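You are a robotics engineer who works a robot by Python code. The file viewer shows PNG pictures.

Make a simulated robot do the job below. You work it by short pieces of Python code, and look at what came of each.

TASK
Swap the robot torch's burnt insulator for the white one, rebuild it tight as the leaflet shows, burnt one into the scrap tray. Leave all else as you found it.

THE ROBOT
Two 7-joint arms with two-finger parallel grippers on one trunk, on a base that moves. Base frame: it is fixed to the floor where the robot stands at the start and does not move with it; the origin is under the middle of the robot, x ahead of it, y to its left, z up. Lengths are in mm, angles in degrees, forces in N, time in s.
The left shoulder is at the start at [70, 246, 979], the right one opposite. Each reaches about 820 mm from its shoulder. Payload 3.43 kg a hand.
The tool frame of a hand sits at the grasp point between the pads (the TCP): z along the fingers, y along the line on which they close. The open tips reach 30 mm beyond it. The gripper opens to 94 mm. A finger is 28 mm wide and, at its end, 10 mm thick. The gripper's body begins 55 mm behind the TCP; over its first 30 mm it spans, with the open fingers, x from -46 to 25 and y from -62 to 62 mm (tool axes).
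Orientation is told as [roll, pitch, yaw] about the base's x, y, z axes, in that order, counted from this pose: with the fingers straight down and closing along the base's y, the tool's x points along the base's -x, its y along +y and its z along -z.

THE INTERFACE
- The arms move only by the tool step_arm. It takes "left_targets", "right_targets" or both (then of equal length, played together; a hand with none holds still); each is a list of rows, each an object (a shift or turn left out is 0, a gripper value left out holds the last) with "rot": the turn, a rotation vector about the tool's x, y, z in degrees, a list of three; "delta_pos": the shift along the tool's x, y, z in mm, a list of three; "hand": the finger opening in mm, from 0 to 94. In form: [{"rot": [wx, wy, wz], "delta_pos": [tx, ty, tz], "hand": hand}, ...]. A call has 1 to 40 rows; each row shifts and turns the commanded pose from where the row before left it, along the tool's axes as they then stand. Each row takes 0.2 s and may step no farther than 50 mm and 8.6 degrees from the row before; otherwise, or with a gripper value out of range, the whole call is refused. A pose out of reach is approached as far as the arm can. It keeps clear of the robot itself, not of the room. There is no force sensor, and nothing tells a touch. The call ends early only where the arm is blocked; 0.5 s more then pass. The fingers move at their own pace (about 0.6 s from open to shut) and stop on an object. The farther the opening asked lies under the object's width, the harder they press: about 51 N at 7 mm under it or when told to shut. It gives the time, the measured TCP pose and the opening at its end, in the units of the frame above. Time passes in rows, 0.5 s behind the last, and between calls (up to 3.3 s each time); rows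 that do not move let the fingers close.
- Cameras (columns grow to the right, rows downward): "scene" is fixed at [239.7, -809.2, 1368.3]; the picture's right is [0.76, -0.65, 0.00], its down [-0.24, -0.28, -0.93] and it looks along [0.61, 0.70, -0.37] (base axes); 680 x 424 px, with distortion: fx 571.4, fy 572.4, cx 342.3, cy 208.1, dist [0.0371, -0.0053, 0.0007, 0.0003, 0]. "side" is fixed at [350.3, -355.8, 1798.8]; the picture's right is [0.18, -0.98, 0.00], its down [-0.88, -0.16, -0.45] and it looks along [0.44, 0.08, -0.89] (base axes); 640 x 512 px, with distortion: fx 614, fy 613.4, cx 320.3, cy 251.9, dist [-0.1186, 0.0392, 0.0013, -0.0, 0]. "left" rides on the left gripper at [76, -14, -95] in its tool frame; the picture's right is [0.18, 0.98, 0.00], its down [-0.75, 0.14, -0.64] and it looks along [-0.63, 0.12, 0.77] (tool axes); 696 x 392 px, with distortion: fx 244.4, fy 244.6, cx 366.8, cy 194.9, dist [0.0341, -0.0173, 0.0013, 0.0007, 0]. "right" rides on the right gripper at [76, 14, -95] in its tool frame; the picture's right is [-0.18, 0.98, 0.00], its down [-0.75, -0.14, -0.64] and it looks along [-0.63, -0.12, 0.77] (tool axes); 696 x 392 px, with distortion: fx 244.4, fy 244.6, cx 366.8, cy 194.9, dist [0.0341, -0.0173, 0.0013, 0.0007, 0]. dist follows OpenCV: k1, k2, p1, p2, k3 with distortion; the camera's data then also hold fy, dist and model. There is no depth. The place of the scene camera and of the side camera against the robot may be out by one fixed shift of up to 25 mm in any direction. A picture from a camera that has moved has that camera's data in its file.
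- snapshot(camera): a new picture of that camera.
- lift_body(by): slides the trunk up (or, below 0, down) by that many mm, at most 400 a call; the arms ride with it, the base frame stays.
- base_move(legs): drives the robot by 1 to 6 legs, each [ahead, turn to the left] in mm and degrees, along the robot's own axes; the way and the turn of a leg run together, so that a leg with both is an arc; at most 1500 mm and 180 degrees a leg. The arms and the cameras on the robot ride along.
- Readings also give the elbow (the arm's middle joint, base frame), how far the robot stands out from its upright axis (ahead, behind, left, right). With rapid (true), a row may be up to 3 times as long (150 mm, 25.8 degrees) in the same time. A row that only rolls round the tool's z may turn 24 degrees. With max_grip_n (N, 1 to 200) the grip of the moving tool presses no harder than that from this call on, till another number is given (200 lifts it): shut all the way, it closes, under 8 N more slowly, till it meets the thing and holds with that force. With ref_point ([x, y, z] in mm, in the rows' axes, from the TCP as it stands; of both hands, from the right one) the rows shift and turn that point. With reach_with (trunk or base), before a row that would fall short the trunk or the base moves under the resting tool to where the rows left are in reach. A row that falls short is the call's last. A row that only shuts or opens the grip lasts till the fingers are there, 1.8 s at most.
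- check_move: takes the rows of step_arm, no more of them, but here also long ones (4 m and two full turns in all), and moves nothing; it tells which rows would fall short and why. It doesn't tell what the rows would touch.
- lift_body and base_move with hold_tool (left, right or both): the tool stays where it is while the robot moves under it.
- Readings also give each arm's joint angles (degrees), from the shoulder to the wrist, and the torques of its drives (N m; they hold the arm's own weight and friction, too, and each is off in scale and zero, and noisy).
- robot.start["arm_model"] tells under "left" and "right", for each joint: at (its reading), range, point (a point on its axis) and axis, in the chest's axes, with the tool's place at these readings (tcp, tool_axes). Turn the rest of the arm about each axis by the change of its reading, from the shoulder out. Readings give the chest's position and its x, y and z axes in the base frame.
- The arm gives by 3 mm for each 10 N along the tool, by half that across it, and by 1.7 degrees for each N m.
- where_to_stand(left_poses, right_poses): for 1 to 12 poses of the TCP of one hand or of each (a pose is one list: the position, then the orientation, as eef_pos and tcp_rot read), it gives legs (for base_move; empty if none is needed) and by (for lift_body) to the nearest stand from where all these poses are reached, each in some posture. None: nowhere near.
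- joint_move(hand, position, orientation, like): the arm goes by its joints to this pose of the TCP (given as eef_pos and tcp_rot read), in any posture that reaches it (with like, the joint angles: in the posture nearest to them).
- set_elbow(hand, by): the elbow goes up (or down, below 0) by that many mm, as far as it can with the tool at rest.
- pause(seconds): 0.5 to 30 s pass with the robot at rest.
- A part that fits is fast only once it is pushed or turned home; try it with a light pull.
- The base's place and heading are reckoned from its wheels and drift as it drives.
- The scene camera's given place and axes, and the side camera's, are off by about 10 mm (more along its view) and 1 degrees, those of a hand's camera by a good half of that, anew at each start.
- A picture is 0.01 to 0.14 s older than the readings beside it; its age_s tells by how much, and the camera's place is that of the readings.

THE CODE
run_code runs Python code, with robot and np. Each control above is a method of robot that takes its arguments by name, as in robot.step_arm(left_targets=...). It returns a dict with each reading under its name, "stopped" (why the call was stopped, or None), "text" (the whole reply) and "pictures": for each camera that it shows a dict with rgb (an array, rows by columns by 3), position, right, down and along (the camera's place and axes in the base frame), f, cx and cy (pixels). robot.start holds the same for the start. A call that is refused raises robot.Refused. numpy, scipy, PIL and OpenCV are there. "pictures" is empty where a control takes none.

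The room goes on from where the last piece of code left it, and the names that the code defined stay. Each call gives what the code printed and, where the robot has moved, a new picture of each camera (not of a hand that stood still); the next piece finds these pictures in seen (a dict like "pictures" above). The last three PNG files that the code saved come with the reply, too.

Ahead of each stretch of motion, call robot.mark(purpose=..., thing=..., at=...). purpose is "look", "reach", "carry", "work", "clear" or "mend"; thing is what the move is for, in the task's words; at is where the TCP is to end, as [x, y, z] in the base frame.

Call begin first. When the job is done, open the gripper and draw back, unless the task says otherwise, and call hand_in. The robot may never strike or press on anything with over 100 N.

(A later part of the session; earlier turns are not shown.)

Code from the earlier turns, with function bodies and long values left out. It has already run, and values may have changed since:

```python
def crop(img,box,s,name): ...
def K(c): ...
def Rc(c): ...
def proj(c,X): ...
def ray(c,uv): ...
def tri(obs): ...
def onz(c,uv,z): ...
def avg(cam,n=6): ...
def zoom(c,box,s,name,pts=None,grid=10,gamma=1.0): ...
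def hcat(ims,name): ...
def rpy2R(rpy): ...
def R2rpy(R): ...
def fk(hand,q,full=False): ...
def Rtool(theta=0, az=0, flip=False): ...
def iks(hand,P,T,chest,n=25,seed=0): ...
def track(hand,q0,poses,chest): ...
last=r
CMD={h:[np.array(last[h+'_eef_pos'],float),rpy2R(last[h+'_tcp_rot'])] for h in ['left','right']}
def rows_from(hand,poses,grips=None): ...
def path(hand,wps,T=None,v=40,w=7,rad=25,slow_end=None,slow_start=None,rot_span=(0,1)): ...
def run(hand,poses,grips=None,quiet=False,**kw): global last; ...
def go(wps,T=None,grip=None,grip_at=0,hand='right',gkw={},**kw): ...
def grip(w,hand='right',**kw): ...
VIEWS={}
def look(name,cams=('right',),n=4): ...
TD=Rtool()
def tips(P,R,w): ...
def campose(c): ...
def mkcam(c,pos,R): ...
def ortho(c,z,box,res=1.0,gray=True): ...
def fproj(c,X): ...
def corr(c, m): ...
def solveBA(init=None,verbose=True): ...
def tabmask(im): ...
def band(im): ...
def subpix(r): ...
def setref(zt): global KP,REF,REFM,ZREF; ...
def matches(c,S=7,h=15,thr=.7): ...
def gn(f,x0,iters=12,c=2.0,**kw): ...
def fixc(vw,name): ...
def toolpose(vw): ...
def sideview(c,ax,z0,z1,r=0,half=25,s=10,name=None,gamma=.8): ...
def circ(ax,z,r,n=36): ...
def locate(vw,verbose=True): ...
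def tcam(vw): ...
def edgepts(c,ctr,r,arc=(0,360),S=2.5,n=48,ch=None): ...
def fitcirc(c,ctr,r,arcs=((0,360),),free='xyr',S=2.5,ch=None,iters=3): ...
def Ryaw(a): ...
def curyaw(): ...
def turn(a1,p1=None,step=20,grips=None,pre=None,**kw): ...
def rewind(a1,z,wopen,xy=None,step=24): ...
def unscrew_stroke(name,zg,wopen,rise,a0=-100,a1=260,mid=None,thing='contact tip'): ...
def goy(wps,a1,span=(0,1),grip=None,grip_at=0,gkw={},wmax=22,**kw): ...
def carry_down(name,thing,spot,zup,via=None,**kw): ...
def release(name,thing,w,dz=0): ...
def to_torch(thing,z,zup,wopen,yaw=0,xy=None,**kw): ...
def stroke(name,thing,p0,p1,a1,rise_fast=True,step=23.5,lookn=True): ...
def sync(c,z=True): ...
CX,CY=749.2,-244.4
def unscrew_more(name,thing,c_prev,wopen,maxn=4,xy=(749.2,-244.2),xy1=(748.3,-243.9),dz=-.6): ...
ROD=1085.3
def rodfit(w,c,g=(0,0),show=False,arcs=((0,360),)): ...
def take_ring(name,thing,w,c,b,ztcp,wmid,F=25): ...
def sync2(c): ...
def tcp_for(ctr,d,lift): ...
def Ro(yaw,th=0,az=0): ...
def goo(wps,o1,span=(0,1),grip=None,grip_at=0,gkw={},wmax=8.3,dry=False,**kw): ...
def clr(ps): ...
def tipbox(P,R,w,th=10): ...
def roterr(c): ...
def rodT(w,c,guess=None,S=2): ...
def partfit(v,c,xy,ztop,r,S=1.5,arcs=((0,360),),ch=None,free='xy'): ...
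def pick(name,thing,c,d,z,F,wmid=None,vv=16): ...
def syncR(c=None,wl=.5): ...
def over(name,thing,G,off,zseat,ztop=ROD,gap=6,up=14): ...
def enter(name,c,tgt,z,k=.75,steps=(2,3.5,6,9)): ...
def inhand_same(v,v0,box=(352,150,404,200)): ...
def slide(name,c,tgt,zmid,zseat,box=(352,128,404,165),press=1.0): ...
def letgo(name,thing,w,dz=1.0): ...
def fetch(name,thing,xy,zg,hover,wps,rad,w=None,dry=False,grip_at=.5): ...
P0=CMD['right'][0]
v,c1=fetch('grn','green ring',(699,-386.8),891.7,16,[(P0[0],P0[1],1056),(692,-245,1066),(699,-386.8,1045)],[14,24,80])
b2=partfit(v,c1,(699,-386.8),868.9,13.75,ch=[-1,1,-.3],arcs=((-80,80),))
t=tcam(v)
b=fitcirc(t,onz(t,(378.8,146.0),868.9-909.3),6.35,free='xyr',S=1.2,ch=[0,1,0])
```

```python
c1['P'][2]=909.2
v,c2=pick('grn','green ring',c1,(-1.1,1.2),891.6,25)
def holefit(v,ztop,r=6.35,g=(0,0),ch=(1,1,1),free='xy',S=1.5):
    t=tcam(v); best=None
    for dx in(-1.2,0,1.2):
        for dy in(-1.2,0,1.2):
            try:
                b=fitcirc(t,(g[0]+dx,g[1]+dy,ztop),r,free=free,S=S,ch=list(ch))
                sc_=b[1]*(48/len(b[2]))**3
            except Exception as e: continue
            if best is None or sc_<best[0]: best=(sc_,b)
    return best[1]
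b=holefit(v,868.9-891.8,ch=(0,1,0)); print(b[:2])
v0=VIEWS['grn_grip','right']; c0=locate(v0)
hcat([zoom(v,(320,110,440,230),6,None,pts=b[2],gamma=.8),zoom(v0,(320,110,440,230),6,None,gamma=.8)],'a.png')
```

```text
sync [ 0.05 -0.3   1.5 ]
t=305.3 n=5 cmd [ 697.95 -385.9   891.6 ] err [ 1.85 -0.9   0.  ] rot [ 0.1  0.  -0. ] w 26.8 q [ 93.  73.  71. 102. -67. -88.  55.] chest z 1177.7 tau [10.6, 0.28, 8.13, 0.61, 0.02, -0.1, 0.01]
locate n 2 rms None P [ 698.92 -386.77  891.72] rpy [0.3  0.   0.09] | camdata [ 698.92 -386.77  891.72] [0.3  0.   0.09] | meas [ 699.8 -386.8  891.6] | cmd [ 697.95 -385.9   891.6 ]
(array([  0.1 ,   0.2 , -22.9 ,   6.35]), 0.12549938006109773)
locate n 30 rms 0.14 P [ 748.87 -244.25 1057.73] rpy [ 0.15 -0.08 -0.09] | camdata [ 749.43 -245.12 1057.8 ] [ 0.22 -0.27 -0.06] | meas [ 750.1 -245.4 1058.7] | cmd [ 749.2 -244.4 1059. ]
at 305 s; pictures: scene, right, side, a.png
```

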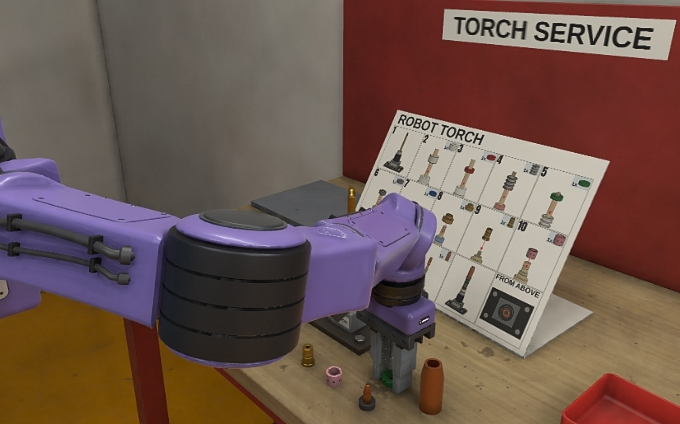

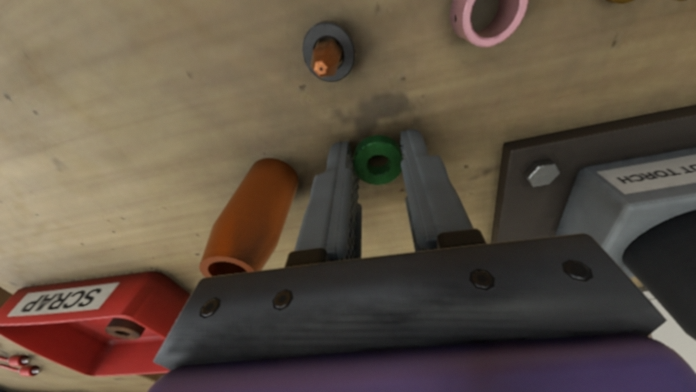

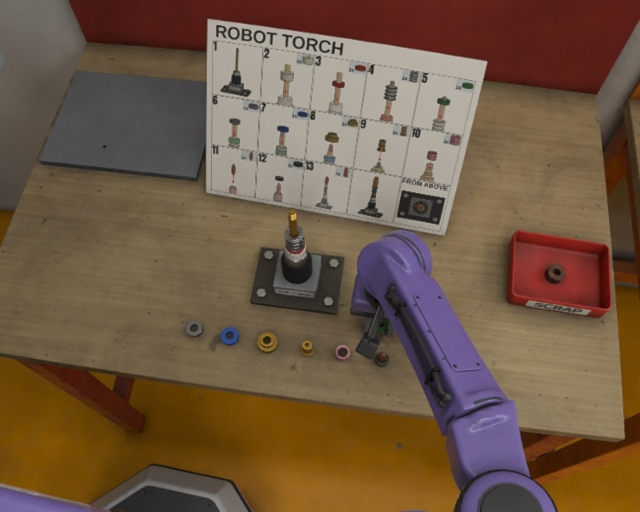

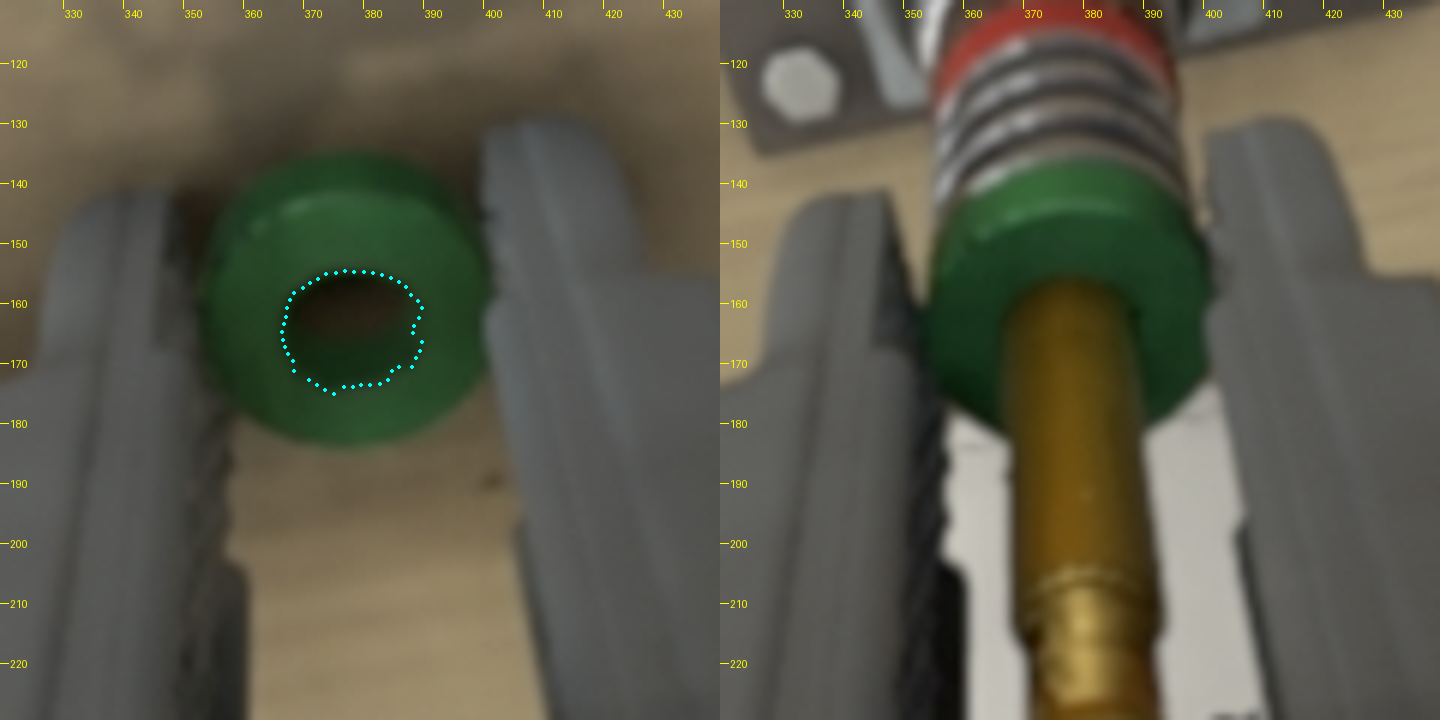

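```python
v,c3=over('grn','green ring',31.8,(0.1,.5),1058.8)
tg=(748.95,-244.4)
assert np.linalg.norm(c3['P'][:2]-tg)<4 and c3['P'][2]-31.8>ROD+3.5
v,c4=enter('grn',c3,tg,1076+31.8)
sc=fixc(VIEWS['grn_in2','scene'],'scene')
pts=np.r_[fproj(c4,circ((CX,CY),ROD,4.2))]
hcat([zoom(v,(320,50,440,210),6,None,pts=pts,gamma=.8),sideview(sc,np.array([CX,CY]),1020,1120,r=0,half=25,s=9)],'a.png')
```

```text
clr [80. 80. 80. 80. 80. 84. 99. 76. 38. 20. 32. 35. 34.]
t=308.6 n=13 cmd [ 749.1 -244.9 1123.1] err [ 1.5 -0.3  0.8] rot [ 0.1 -0.   0. ] w 26.8 q [ 115.   49.   80.   92.  -32. -121.   84.] chest z 1176.6 tau [13.67, -1.31, 8.1, -1.39, -0.05, -0.05, -0.05]
locate n 37 rms 0.2 P [ 750.54 -245.04 1123.79] rpy [0.3  0.13 0.07] | camdata [ 749.18 -245.91 1123.38] [0.3  0.03 0.15] | meas [ 750.6 -245.2 1123.9] | cmd [ 749.1 -244.9 1123.1]
sync [ 1.44 -0.14  0.69]
t=310.1 n=5 cmd [ 749.35 -244.56 1107.8 ] err [ 0.25 -1.44  0.5 ] rot [ 0.1 -0.   0. ] w 26.8 q [ 113.   50.   79.   94.  -35. -118.   83.] chest z 1176.6 tau [13.56, -2.24, 8.04, -1.82, -0.04, -0.09, -0.05]
locate n 35 rms 0.14 P [ 748.38 -245.05 1106.46] rpy [ 0.33  0.07 -0.01] | camdata [ 748.1  -245.56 1106.17] [ 0.38 -0.05  0.09] | meas [ 749.6 -246.  1108.3] | cmd [ 749.35 -244.56 1107.8 ]
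off [-0.57 -0.65]
at 310 s; pictures: scene, right, side, a.png
```

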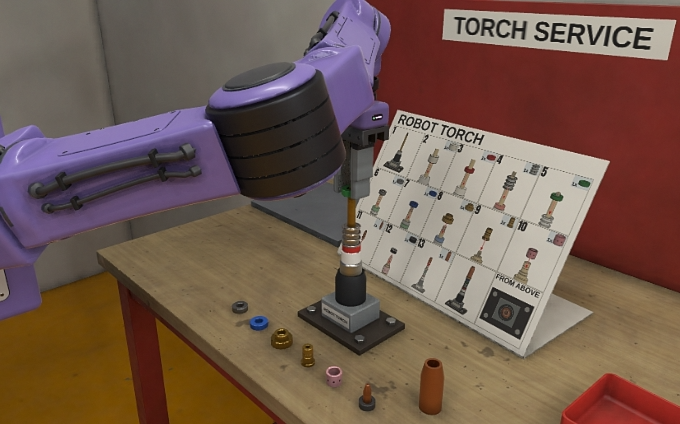

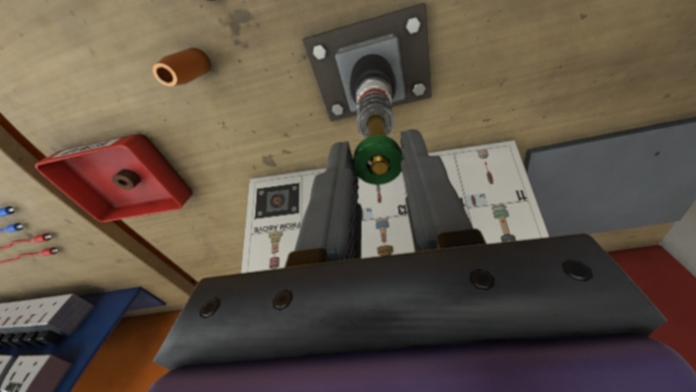

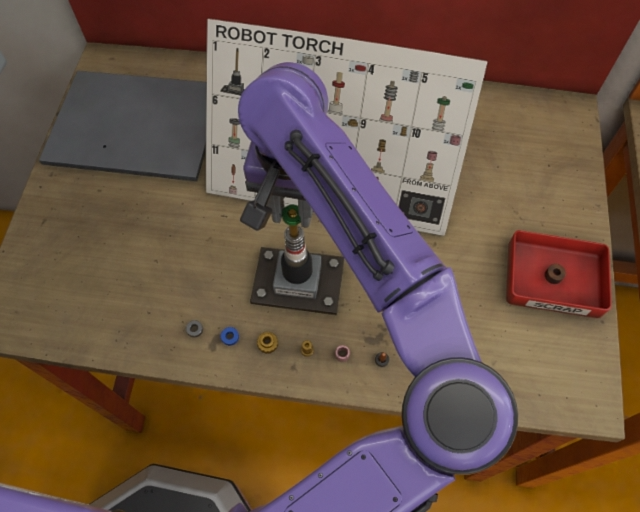

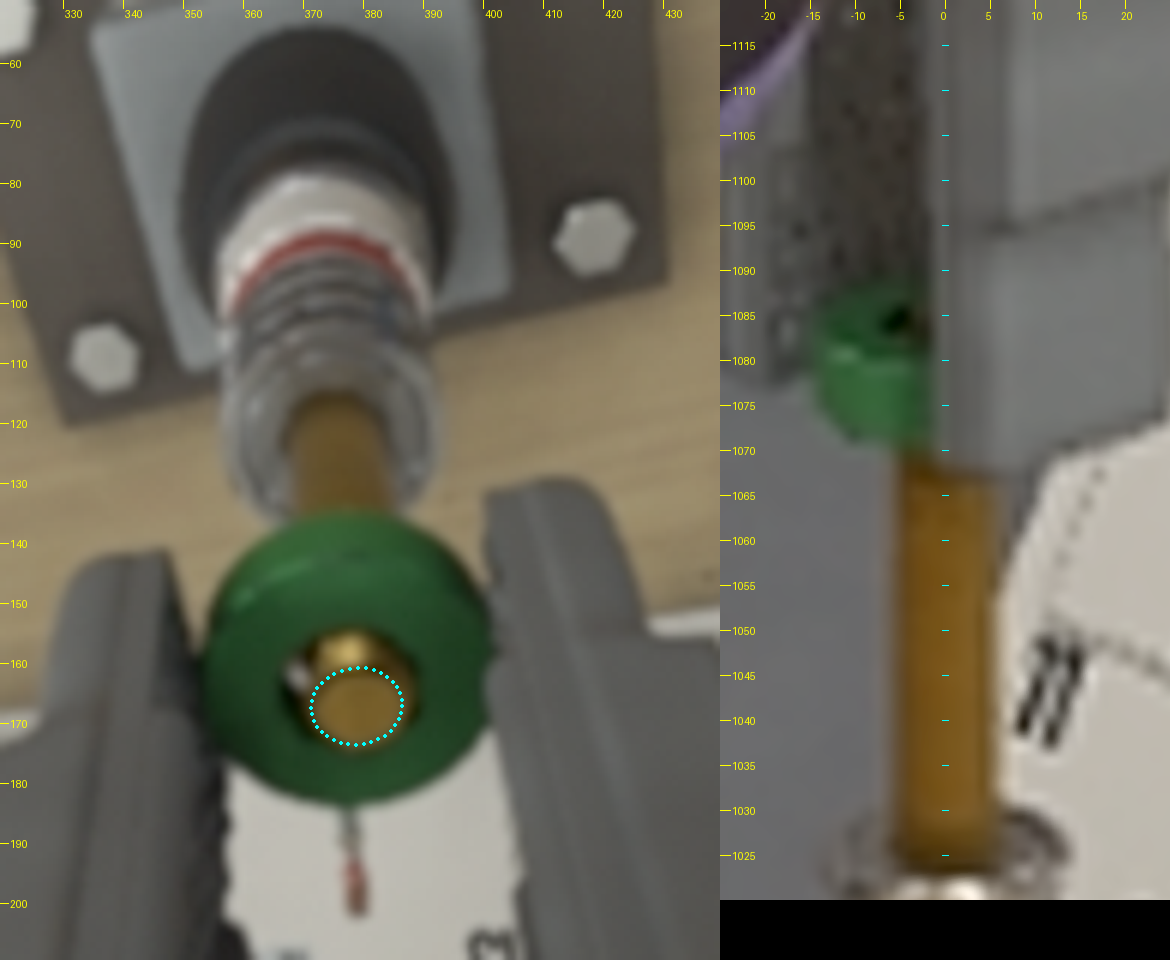

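```python
def slide(name,c,tgt,zmid,zseat,box=(352,132,404,152),press=1.0,k=.65):
    v0=VIEWS[name+'_in2','right']
    sync(c); P0=CMD['right'][0].copy(); p=P0[:2]+k*(np.array(tgt)-P0[:2]); R=CMD['right'][1]
    if zmid is not None:
        n=int(np.ceil((P0[2]-1-zmid)/4.))
        run('right',[(np.r_[p,zz],R) for zz in np.linspace(P0[2]-1,zmid,n+1)])
        v=look(name+'_mid2'); c=locate(v); s=inhand_same(v,v0,box); print('shift',s,'lag',c['P'][2]-zmid,'off',c['P'][:2]-tgt)
        if abs(s[1])>1 or c['P'][2]-zmid>2.4: print('CAUGHT?'); return v,c
        sync(c); P0=CMD['right'][0].copy(); p=P0[:2]+.6*(np.array(tgt)-P0[:2])
    go([np.r_[p,zseat-press]],v=16,slow_end=(6,4))
    v=look(name+'_seat2',('right','scene')); c=locate(v); print('shift',inhand_same(v,v0,box),'lag',c['P'][2]-zseat+press,'off',c['P'][:2]-tgt)
    return v,c
v,c5=slide('grn',c4,tg,1095,1058.8)
hcat([zoom(v,(320,100,440,230),6,None,gamma=.8),zoom(VIEWS['grn_grip','right'],(320,100,440,230),6,None,gamma=.8)],'a.png')
```

```text
sync [-0.96 -0.49 -1.34]
t=311.3 n=4 cmd [ 748.75 -244.63 1095.  ] err [ 2.35  0.33 -0.2 ] rot [ 0.1 -0.1  0.1] w 26.8 q [ 112.   50.   79.   95.  -37. -117.   82.] chest z 1175.1 tau [12.69, -1.19, 7.56, -0.47, 0.37, -0.12, -0.05]
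locate n 33 rms 0.15 P [ 749.54 -244.41 1095.18] rpy [ 0.28 -0.03  0.1 ] | camdata [ 749.29 -244.76 1094.83] [ 0.33 -0.08  0.22] | meas [ 751.1 -244.3 1094.8] | cmd [ 748.75 -244.63 1095.  ]
shift (np.int64(0), np.int64(0), 0.94) lag 0.1755886651894798 off [ 0.59 -0.01]
sync [0.79 0.21 0.18]
t=312.6 n=5 cmd [ 749.19 -244.41 1057.8 ] err [ 0.61 -0.39  0.2 ] rot [ 0.1 -0.1  0.1] w 26.8 q [ 107.   52.   80.   97.  -43. -112.   81.] chest z 1176.7 tau [12.47, -0.89, 7.6, 0.07, 0.51, -0.09, -0.05]
locate n 30 rms 0.16 P [ 749.37 -244.61 1057.24] rpy [0.28 0.03 0.09] | camdata [ 749.   -245.49 1057.03] [ 0.21 -0.21  0.19] | meas [ 749.8 -244.8 1058. ] | cmd [ 749.19 -244.41 1057.8 ]
shift (np.int64(0), np.int64(0), 0.66) lag -0.561402532680404 off [ 0.42 -0.21]
at 313 s; pictures: scene, right, side, a.png
```

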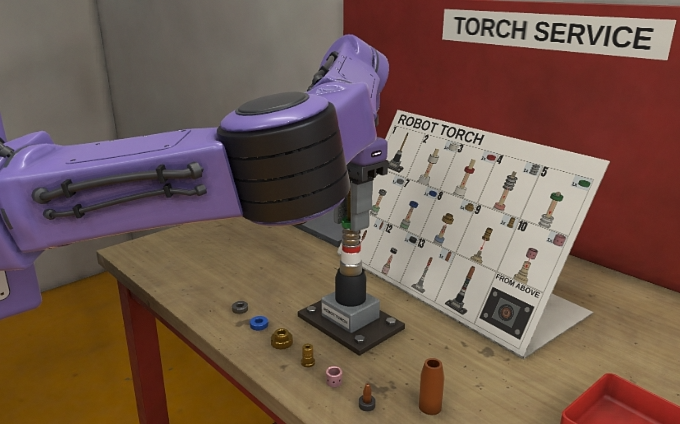

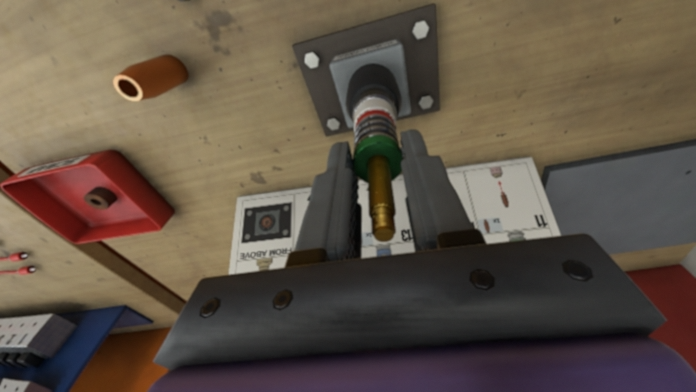

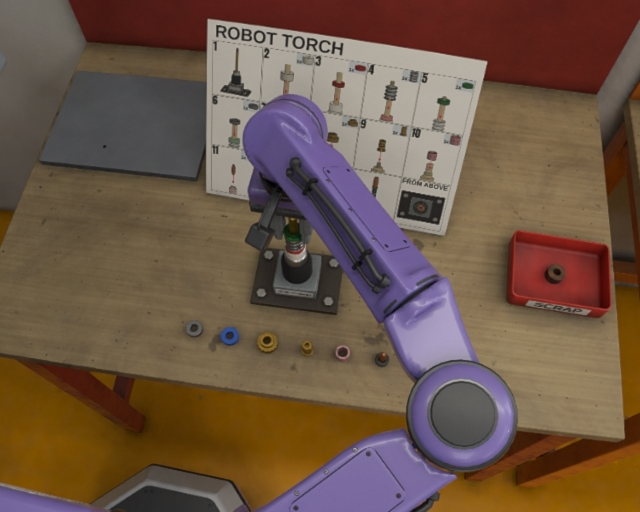

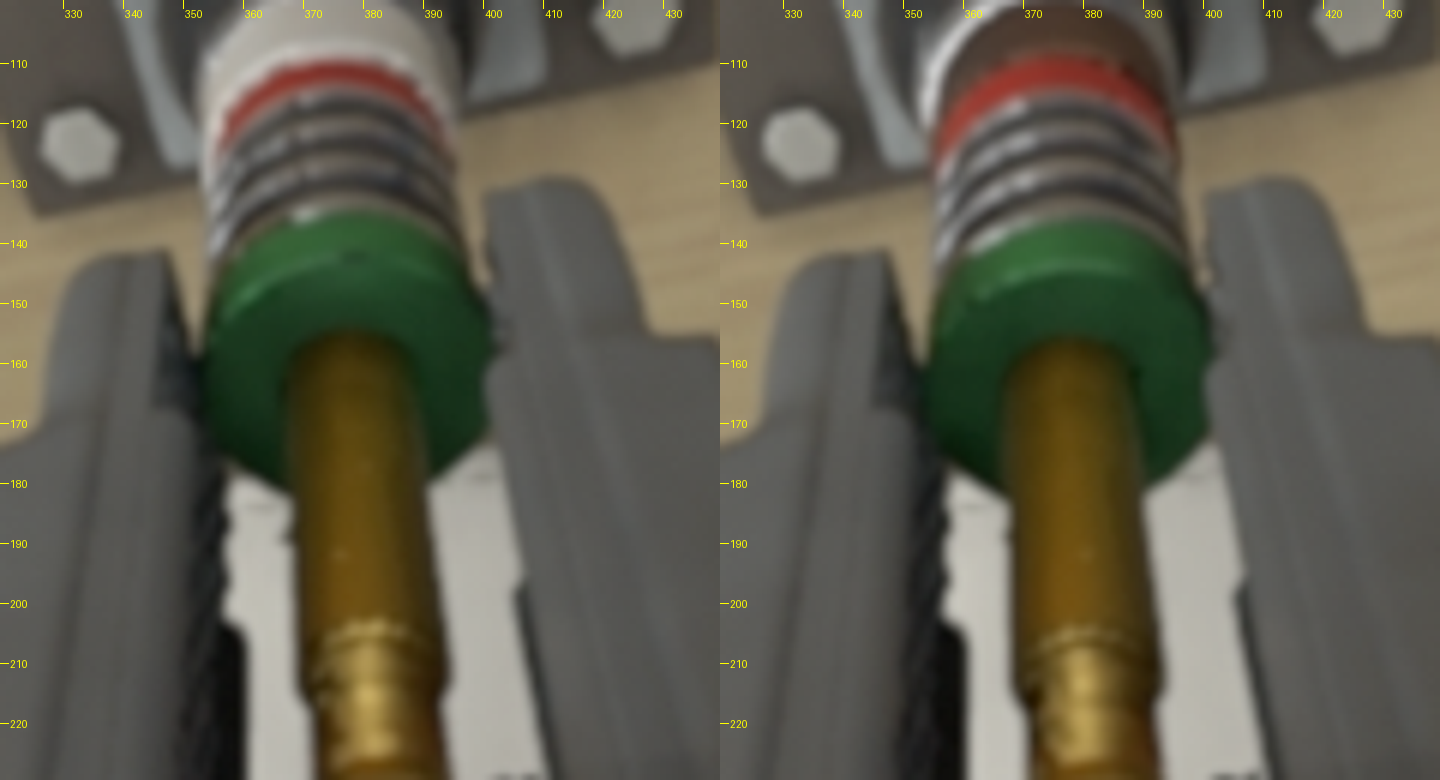

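```python
v,c6=letgo('grn','green ring',38,dz=.5)
P0=CMD['right'][0]; vr=v
v,c1=fetch('gry','grey ring',(637.5,-100.8),892,16,[(P0[0],P0[1],1072),(685,-245,1080),(637.5,-100.8,1050)],[12,26,80])
zz=(c1['P'][2]+last['right_eef_pos'][2]-.4)/2
b=holefit(v,868.9-zz,ch=(1,1,1)); print(b[:2]); t=tcam(v)
hcat([zoom(vr,(320,100,440,230),6,None,gamma=.8),zoom(v,(320,80,440,210),6,None,pts=np.r_[b[2],fproj(t,circ(b[0][:2],b[0][2],12.75))],gamma=.8)],'a.png')
```

```text
t=313.8 n=2 cmd [ 749.19 -244.41 1058.3 ] err [0.71 0.61 0.  ] rot [0.1 0.  0.1] w 37.6 q [ 107.   52.   80.   96.  -42. -112.   81.] chest z 1176.5 tau [14.1, -1.58, 8.41, -1.2, -0.04, -0.08, -0.04]
locate n 31 rms 0.38 P [ 748.78 -244.65 1057.92] rpy [0.31 0.05 0.13] | camdata [ 747.4  -245.14 1057.68] [0.29 0.04 0.29] | meas [ 749.9 -243.8 1058.3] | cmd [ 749.19 -244.41 1058.3 ]
sync [-0.41 -0.25 -0.38]
syncR [0.2  0.02 0.12]
clr [ 33.  31.  39.  53.  53.  64.  87. 102. 105. 105. 105. 105.]
t=316.9 n=12 cmd [ 637.5 -100.8  908. ] err [ 1.9 -0.8 -0.3] rot [0.1 0.  0.1] w 37.6 q [ 93.  40.  73. 116. -68. -90. 103.] chest z 1178.0 tau [12.3, -0.12, 7.71, 0.48, -0.06, -0.05, -0.02]
locate n 17 rms 0.31 P [ 638.12 -101.82  907.17] rpy [0.29 0.03 0.15] | camdata [ 638.04 -101.15  906.84] [ 0.32 -0.01  0.1 ] | meas [ 639.4 -101.6  907.7] | cmd [ 637.5 -100.8  908. ]
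(array([ -1.88,   1.06, -38.34,   6.35]), 0.23364304177583728)
at 317 s; pictures: scene, right, side, a.png
```

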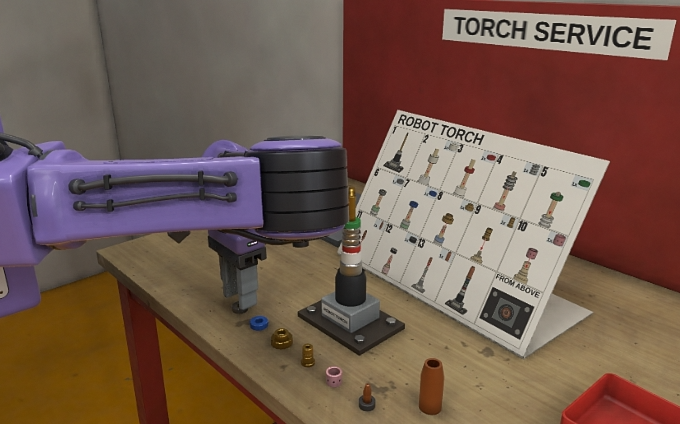

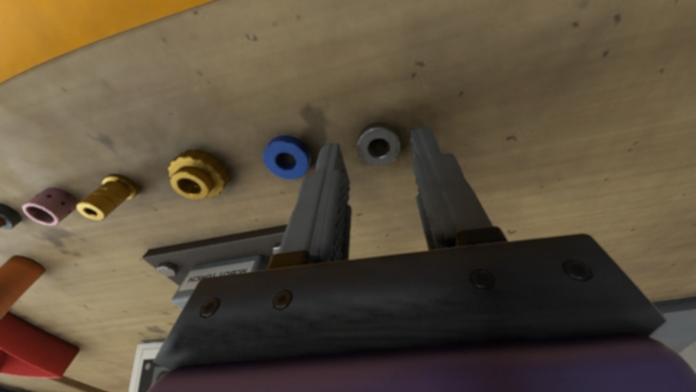

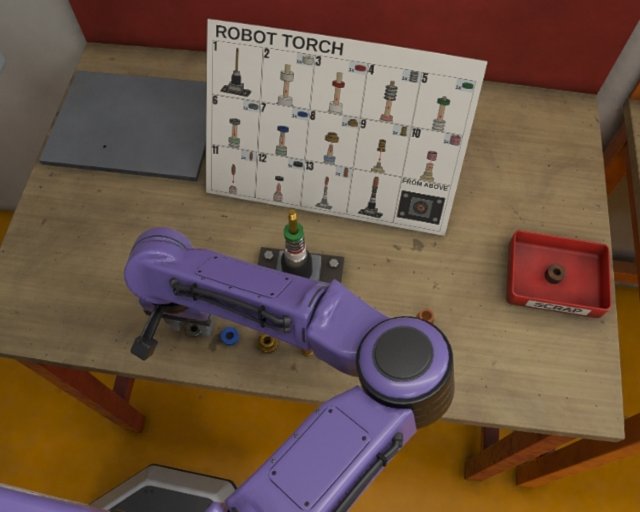

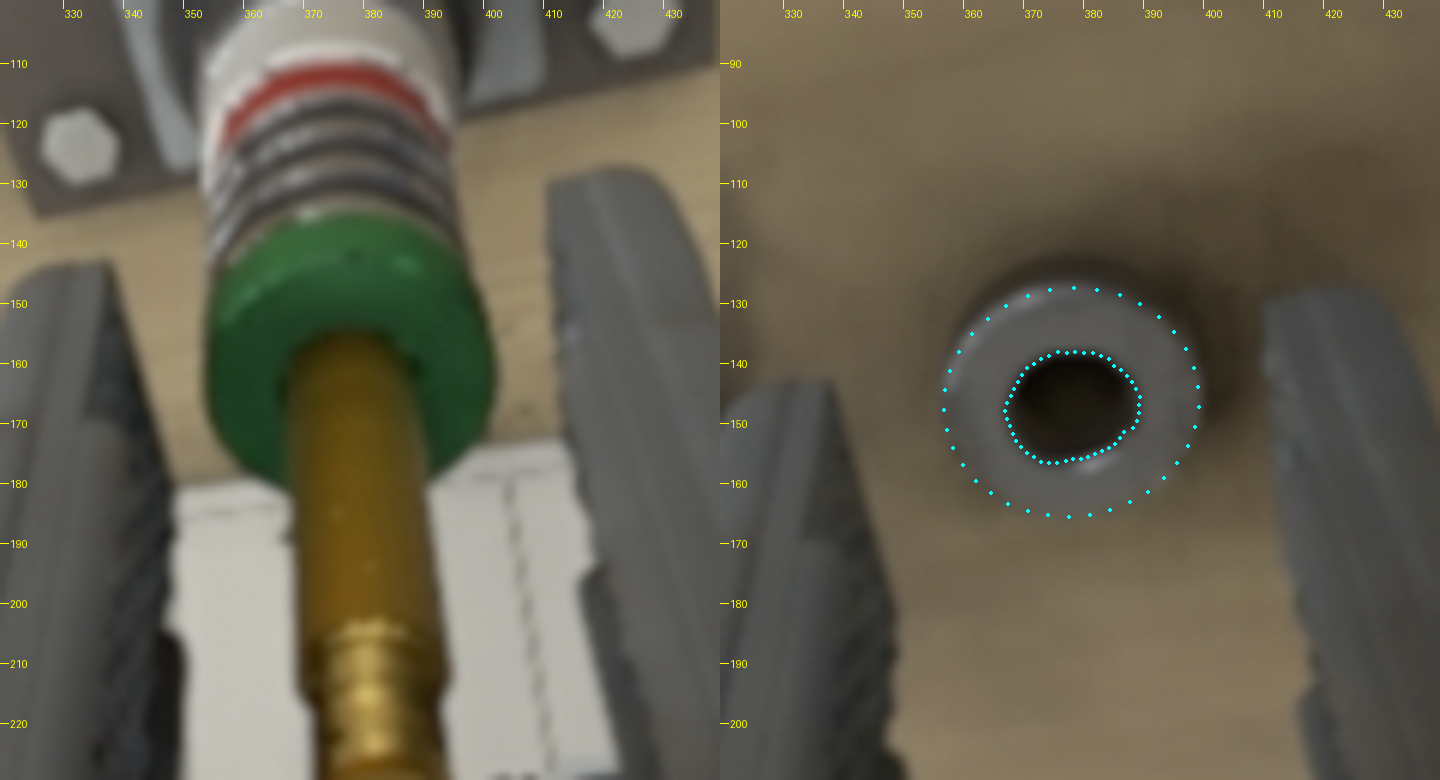

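```python
c1['P'][2]=zz
v,c2=pick('gry','grey ring',c1,(-1.4,.85),891.8,25)
b=holefit(v,868.9-891.8); print(b[:2]); t=tcam(v)
v0=VIEWS['gry_grip','right']; c0=locate(v0)
hcat([zoom(v,(320,110,440,230),6,None,pts=np.r_[b[2],fproj(t,circ(b[0][:2],b[0][2],12.75))],gamma=.7),zoom(v0,(320,110,440,230),6,None,gamma=.7)],'a.png')
```

```text
sync [ 0.62 -1.02 -0.76]
t=318.7 n=5 cmd [ 636.72 -100.97  891.8 ] err [-0.12 -0.63  2.  ] rot [0.1 0.  0.1] w 24.9 q [ 92.  39.  72. 116. -70. -88. 103.] chest z 1178.0 tau [12.36, 0.14, 7.66, 0.55, -0.05, -0.05, -0.06]
locate n 14 rms 0.3 P [ 636.14 -100.86  892.  ] rpy [0.28 0.   0.18] | camdata [ 636.18 -101.37  892.29] [ 0.22 -0.03  0.13] | meas [ 636.6 -101.6  893.8] | cmd [ 636.72 -100.97  891.8 ]
(array([  0.6 ,   0.13, -22.9 ,   6.35]), 0.16766121491053143)
locate n 31 rms 0.15 P [ 750.12 -244.02 1068.29] rpy [ 0.04  0.01 -0.12] | camdata [ 749.18 -244.82 1067.86] [-0.01 -0.12 -0.07] | meas [ 751.2 -244.1 1068.4] | cmd [ 749.2 -244.4 1068.2]
at 319 s; pictures: scene, right, side, a.png
```

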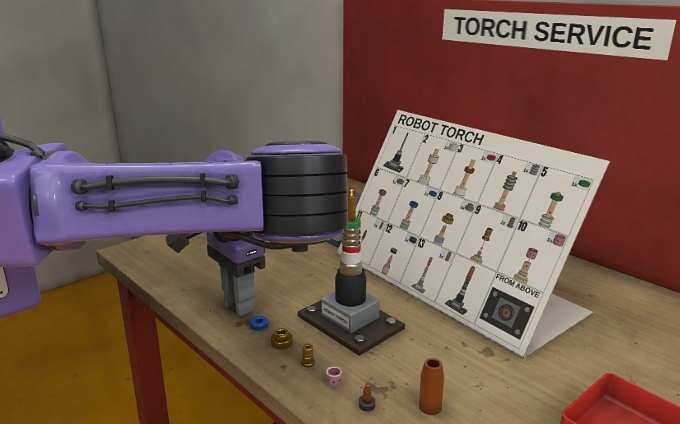

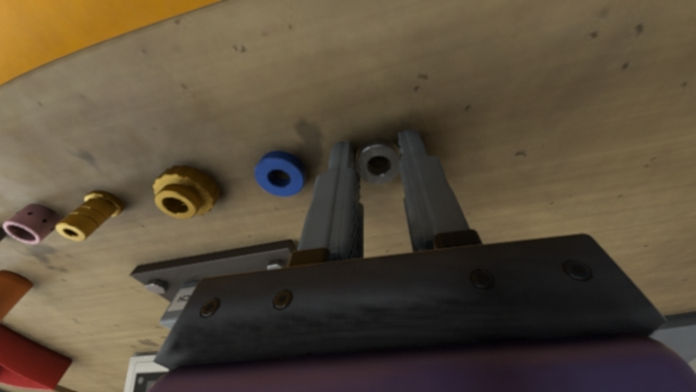

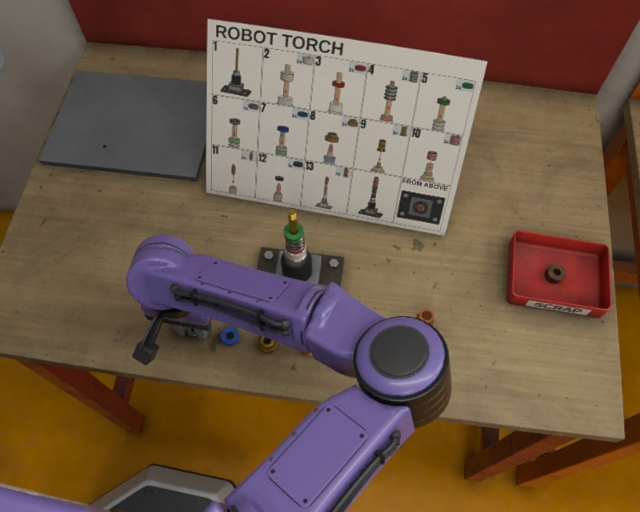

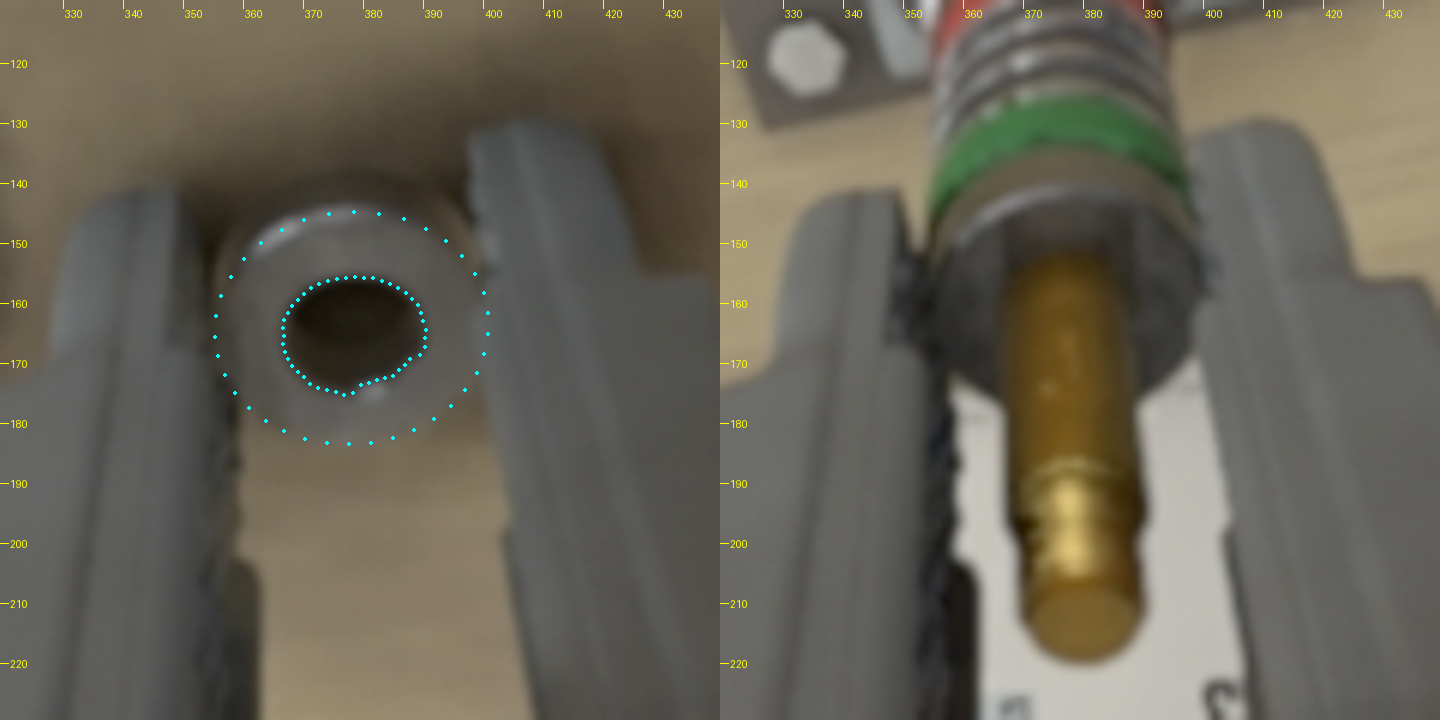

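```python
v,c3=over('gry','grey ring',32.1,(0.7,.1),1068.1)
tg=(748.4,-244.4)
assert np.linalg.norm(c3['P'][:2]-tg)<4 and c3['P'][2]-32.1>ROD+3.5
v,c4=enter('gry',c3,tg,1076+32.1,k=.7)
t=tcam(v); bh=holefit(v,-23.1,g=(.7,.1),ch=(0,0,1)); br=rodfit(v,c4,g=np.array([CX,CY])-c4['P'][:2]); print(bh[:2],br[:2])
pts=np.r_[fproj(c4,circ((CX,CY),ROD,4.2))]
hcat([zoom(v,(330,110,430,210),8,None,pts=pts,gamma=.7),zoom(v,(330,110,430,210),8,None,pts=np.r_[br[2],fproj(t,circ((.7,.1),-23.1,6.35))],gamma=.7)],'a.png')
```

```text
clr [105. 105. 105. 105. 105. 107. 113. 110.  72.  35.  23.  33.  36.  34.]
t=322.0 n=14 cmd [ 748.5 -244.5 1123.4] err [-0.8  2.   0. ] rot [0.1 0.  0.1] w 24.9 q [ 113.   50.   82.   93.  -32. -122.   85.] chest z 1177.7 tau [13.64, -1.23, 8.31, -1.29, -0.06, -0.05, -0.05]
locate n 38 rms 0.16 P [ 747.31 -242.37 1124.11] rpy [0.23 0.04 0.11] | camdata [ 747.07 -242.49 1124.17] [ 0.27 -0.02  0.12] | meas [ 747.7 -242.5 1123.4] | cmd [ 748.5 -244.5 1123.4]
sync [-1.19  2.13  0.71]
t=323.6 n=5 cmd [ 748.07 -243.79 1108.1 ] err [ 1.33 -0.31  0.5 ] rot [0.1 0.  0.1] w 24.9 q [ 112.   50.   81.   94.  -35. -120.   84.] chest z 1177.7 tau [13.7, -2.12, 8.19, -1.72, -0.08, -0.06, -0.05]
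locate n 35 rms 0.14 P [ 748.4  -243.73 1108.02] rpy [0.26 0.07 0.1 ] | camdata [ 747.82 -244.13 1107.82] [0.2  0.02 0.26] | meas [ 749.4 -244.1 1108.6] | cmd [ 748.07 -243.79 1108.1 ]
off [-0.    0.67]
(array([  0.36,  -0.07, -23.1 ,   6.35]), 0.1045734474153144) (array([  0.95,  -0.79, -22.72,   4.2 ]), 0.19251481117935043)
at 324 s; pictures: scene, right, side, a.png
```

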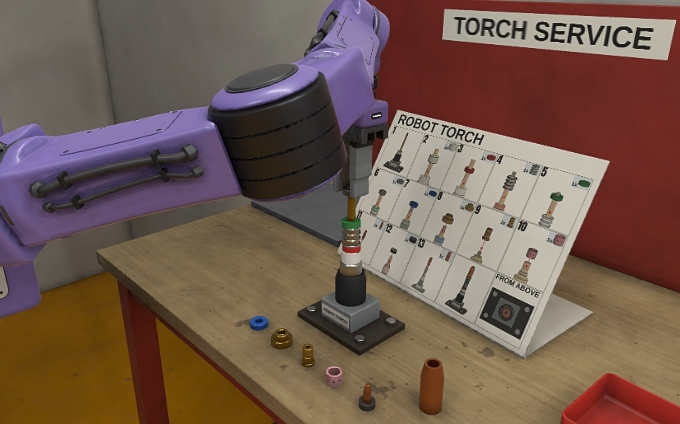

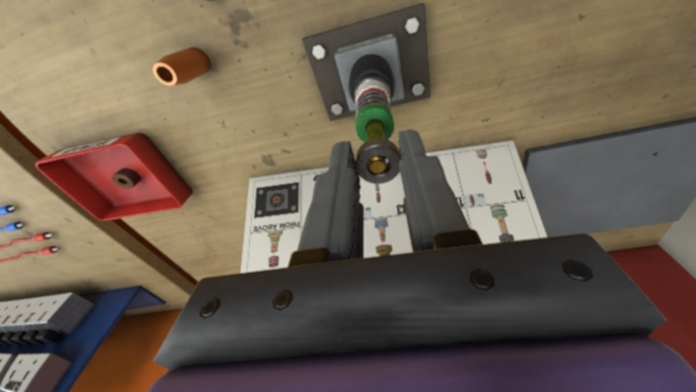

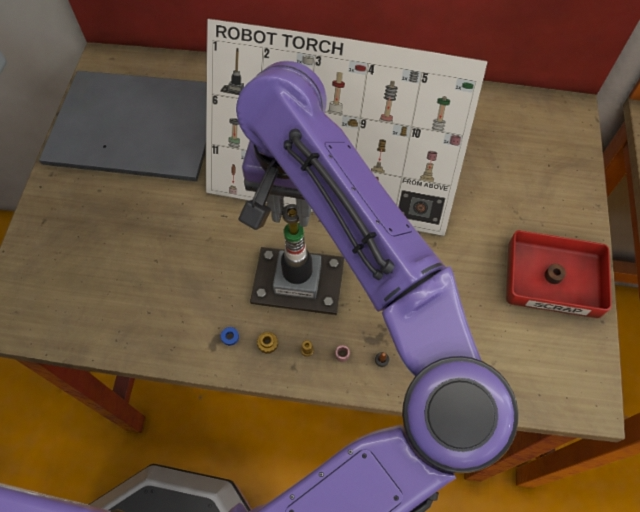

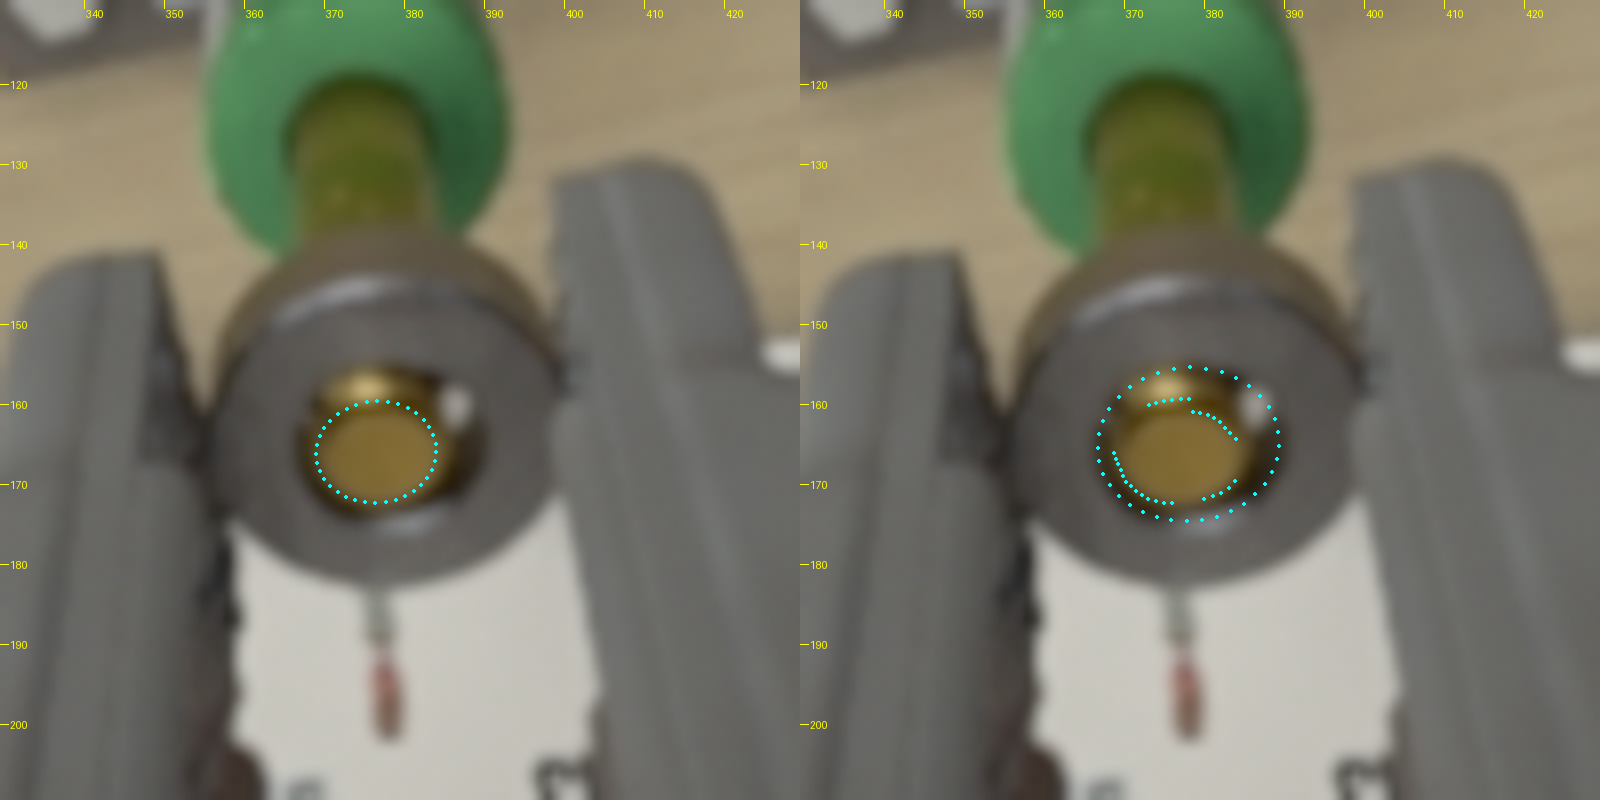

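```python
tg=(748.6,-244.4)
v,c5=slide('gry',c4,tg,1096,1068.1,box=(356,140,400,155))
hcat([zoom(v,(320,100,440,230),6,None,gamma=.8),zoom(VIEWS['gry_grip','right'],(320,100,440,230),6,None,gamma=.8)],'a.png')
```

```text
sync [ 0.33  0.06 -0.08]
t=324.8 n=4 cmd [ 748.53 -244.16 1096.  ] err [ 0.07 -0.94  1.1 ] rot [ 0.  -0.   0.1] w 24.9 q [ 111.   51.   81.   95.  -37. -118.   83.] chest z 1177.7 tau [13.66, -1.06, 8.25, -1.08, -0.08, -0.04, -0.05]
locate n 33 rms 0.12 P [ 748.77 -244.   1096.22] rpy [0.24 0.13 0.12] | camdata [ 749.26 -245.09 1095.58] [0.24 0.05 0.16] | meas [ 748.6 -245.1 1097.1] | cmd [ 748.53 -244.16 1096.  ]
shift (np.int64(0), np.int64(0), 0.82) lag 0.22051331780835426 off [0.17 0.4 ]
sync [0.24 0.17 0.22]
t=326.1 n=4 cmd [ 748.67 -244.24 1067.1 ] err [ 0.83 -1.36  2.2 ] rot [ 0.1 -0.1  0.1] w 24.9 q [ 107.   52.   81.   96.  -41. -114.   82.] chest z 1176.5 tau [13.45, -1.23, 7.75, -1.32, 0.05, -0.2, -0.02]
locate n 31 rms 0.13 P [ 748.92 -244.77 1067.64] rpy [0.27 0.1  0.11] | camdata [ 748.97 -245.59 1068.56] [ 0.33 -0.03  0.13] | meas [ 749.5 -245.6 1069.3] | cmd [ 748.67 -244.24 1067.1 ]
shift (np.int64(0), np.int64(-10), 0.72) lag 0.5350217989087014 off [ 0.32 -0.37]
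at 326 s; pictures: scene, right, side, a.png
```

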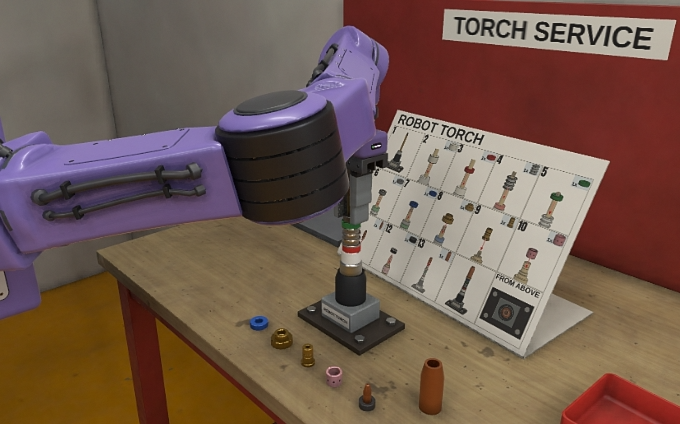

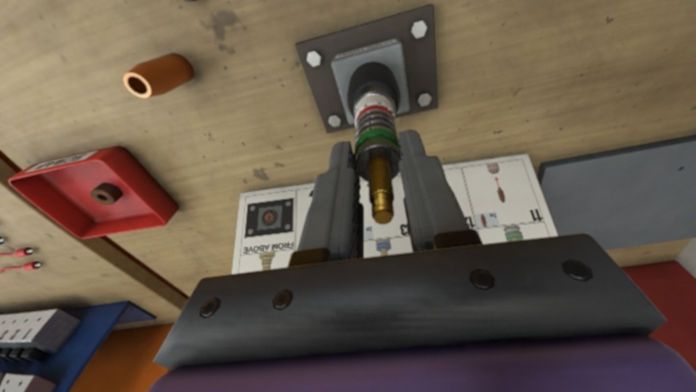

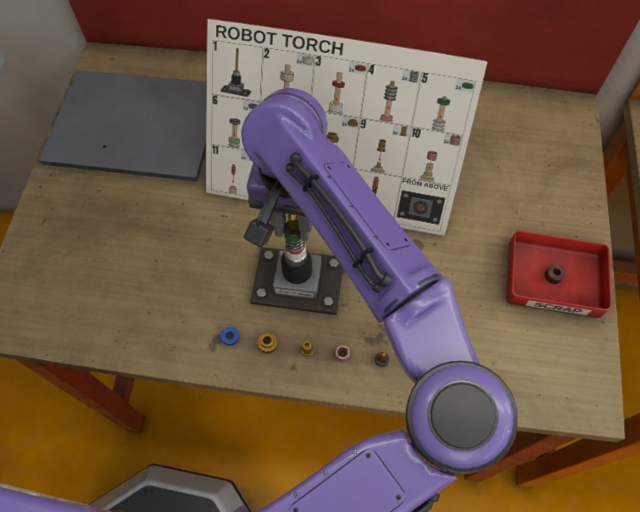

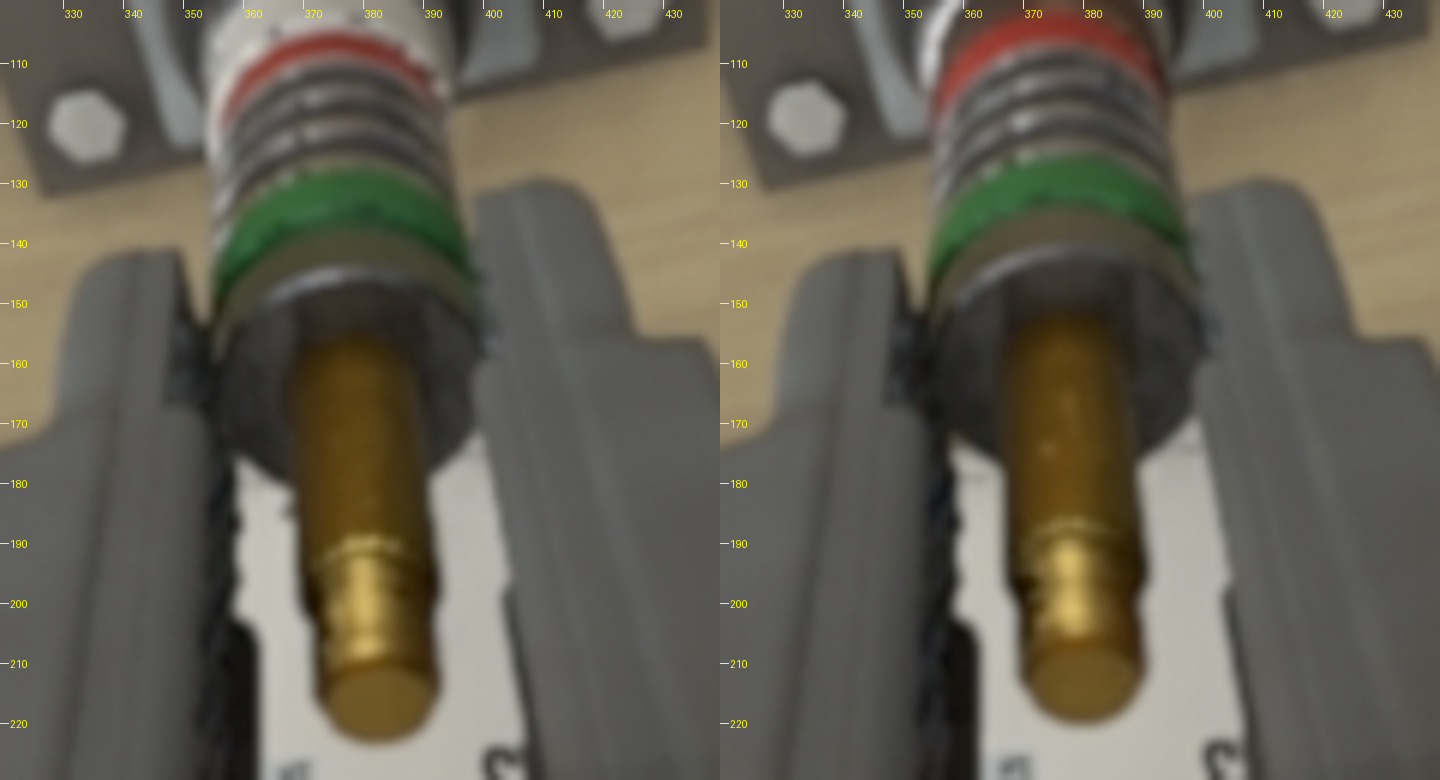

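```python
v,c6=letgo('gry','grey ring',38,dz=.6)
P0=CMD['right'][0]; vr=v
v,c1=fetch('blu','blue ring',(635.3,-159.1),892,16,[(P0[0],P0[1],1080),(685,-245,1086),(635.3,-159.1,1050)],[10,26,70])
zz=(c1['P'][2]+last['right_eef_pos'][2]-.4)/2
b=holefit(v,868.9-zz,ch=(0,0,1)); print(b[:2]); t=tcam(v)
hcat([zoom(vr,(320,100,440,230),6,None,gamma=.8),zoom(v,(320,80,440,210),6,None,pts=np.r_[b[2],fproj(t,circ(b[0][:2],b[0][2],13.75))],gamma=.8)],'a.png')
```

```text
t=326.9 n=2 cmd [ 748.67 -244.24 1067.7 ] err [ 0.83 -1.46  1.4 ] rot [ 0.  -0.   0.1] w 37.9 q [ 107.   52.   81.   96.  -41. -114.   82.] chest z 1176.4 tau [14.43, -0.89, 8.49, -1.11, 0.02, -0.13, -0.01]
locate n 31 rms 0.13 P [ 749.08 -244.89 1067.25] rpy [0.25 0.15 0.11] | camdata [ 748.93 -245.62 1068.33] [ 0.31 -0.    0.12] | meas [ 749.5 -245.7 1069.1] | cmd [ 748.67 -244.24 1067.7 ]
sync [ 0.41 -0.66 -0.45]
syncR [0.13 0.07 0.1 ]
clr [33. 31. 40. 57. 59. 64. 72. 72. 72. 72. 72.]
t=329.8 n=11 cmd [ 635.3 -159.1  908. ] err [ 1.2 -1.6 -0.2] rot [-0.4 -0.1  0.1] w 37.9 q [ 93.  51.  73. 121. -69. -92.  98.] chest z 1176.1 tau [11.44, 0.68, 7.47, 1.11, -0.06, -0.06, -0.03]
locate n 15 rms 0.29 P [ 636.12 -160.33  907.19] rpy [-0.13  0.07  0.12] | camdata [ 635.68 -159.97  908.46] [-0.09 -0.03  0.13] | meas [ 636.5 -160.7  907.8] | cmd [ 635.3 -159.1  908. ]
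(array([ -1.06,   1.39, -38.39,   6.35]), 0.1952063032003224)
at 330 s; pictures: scene, right, side, a.png
```

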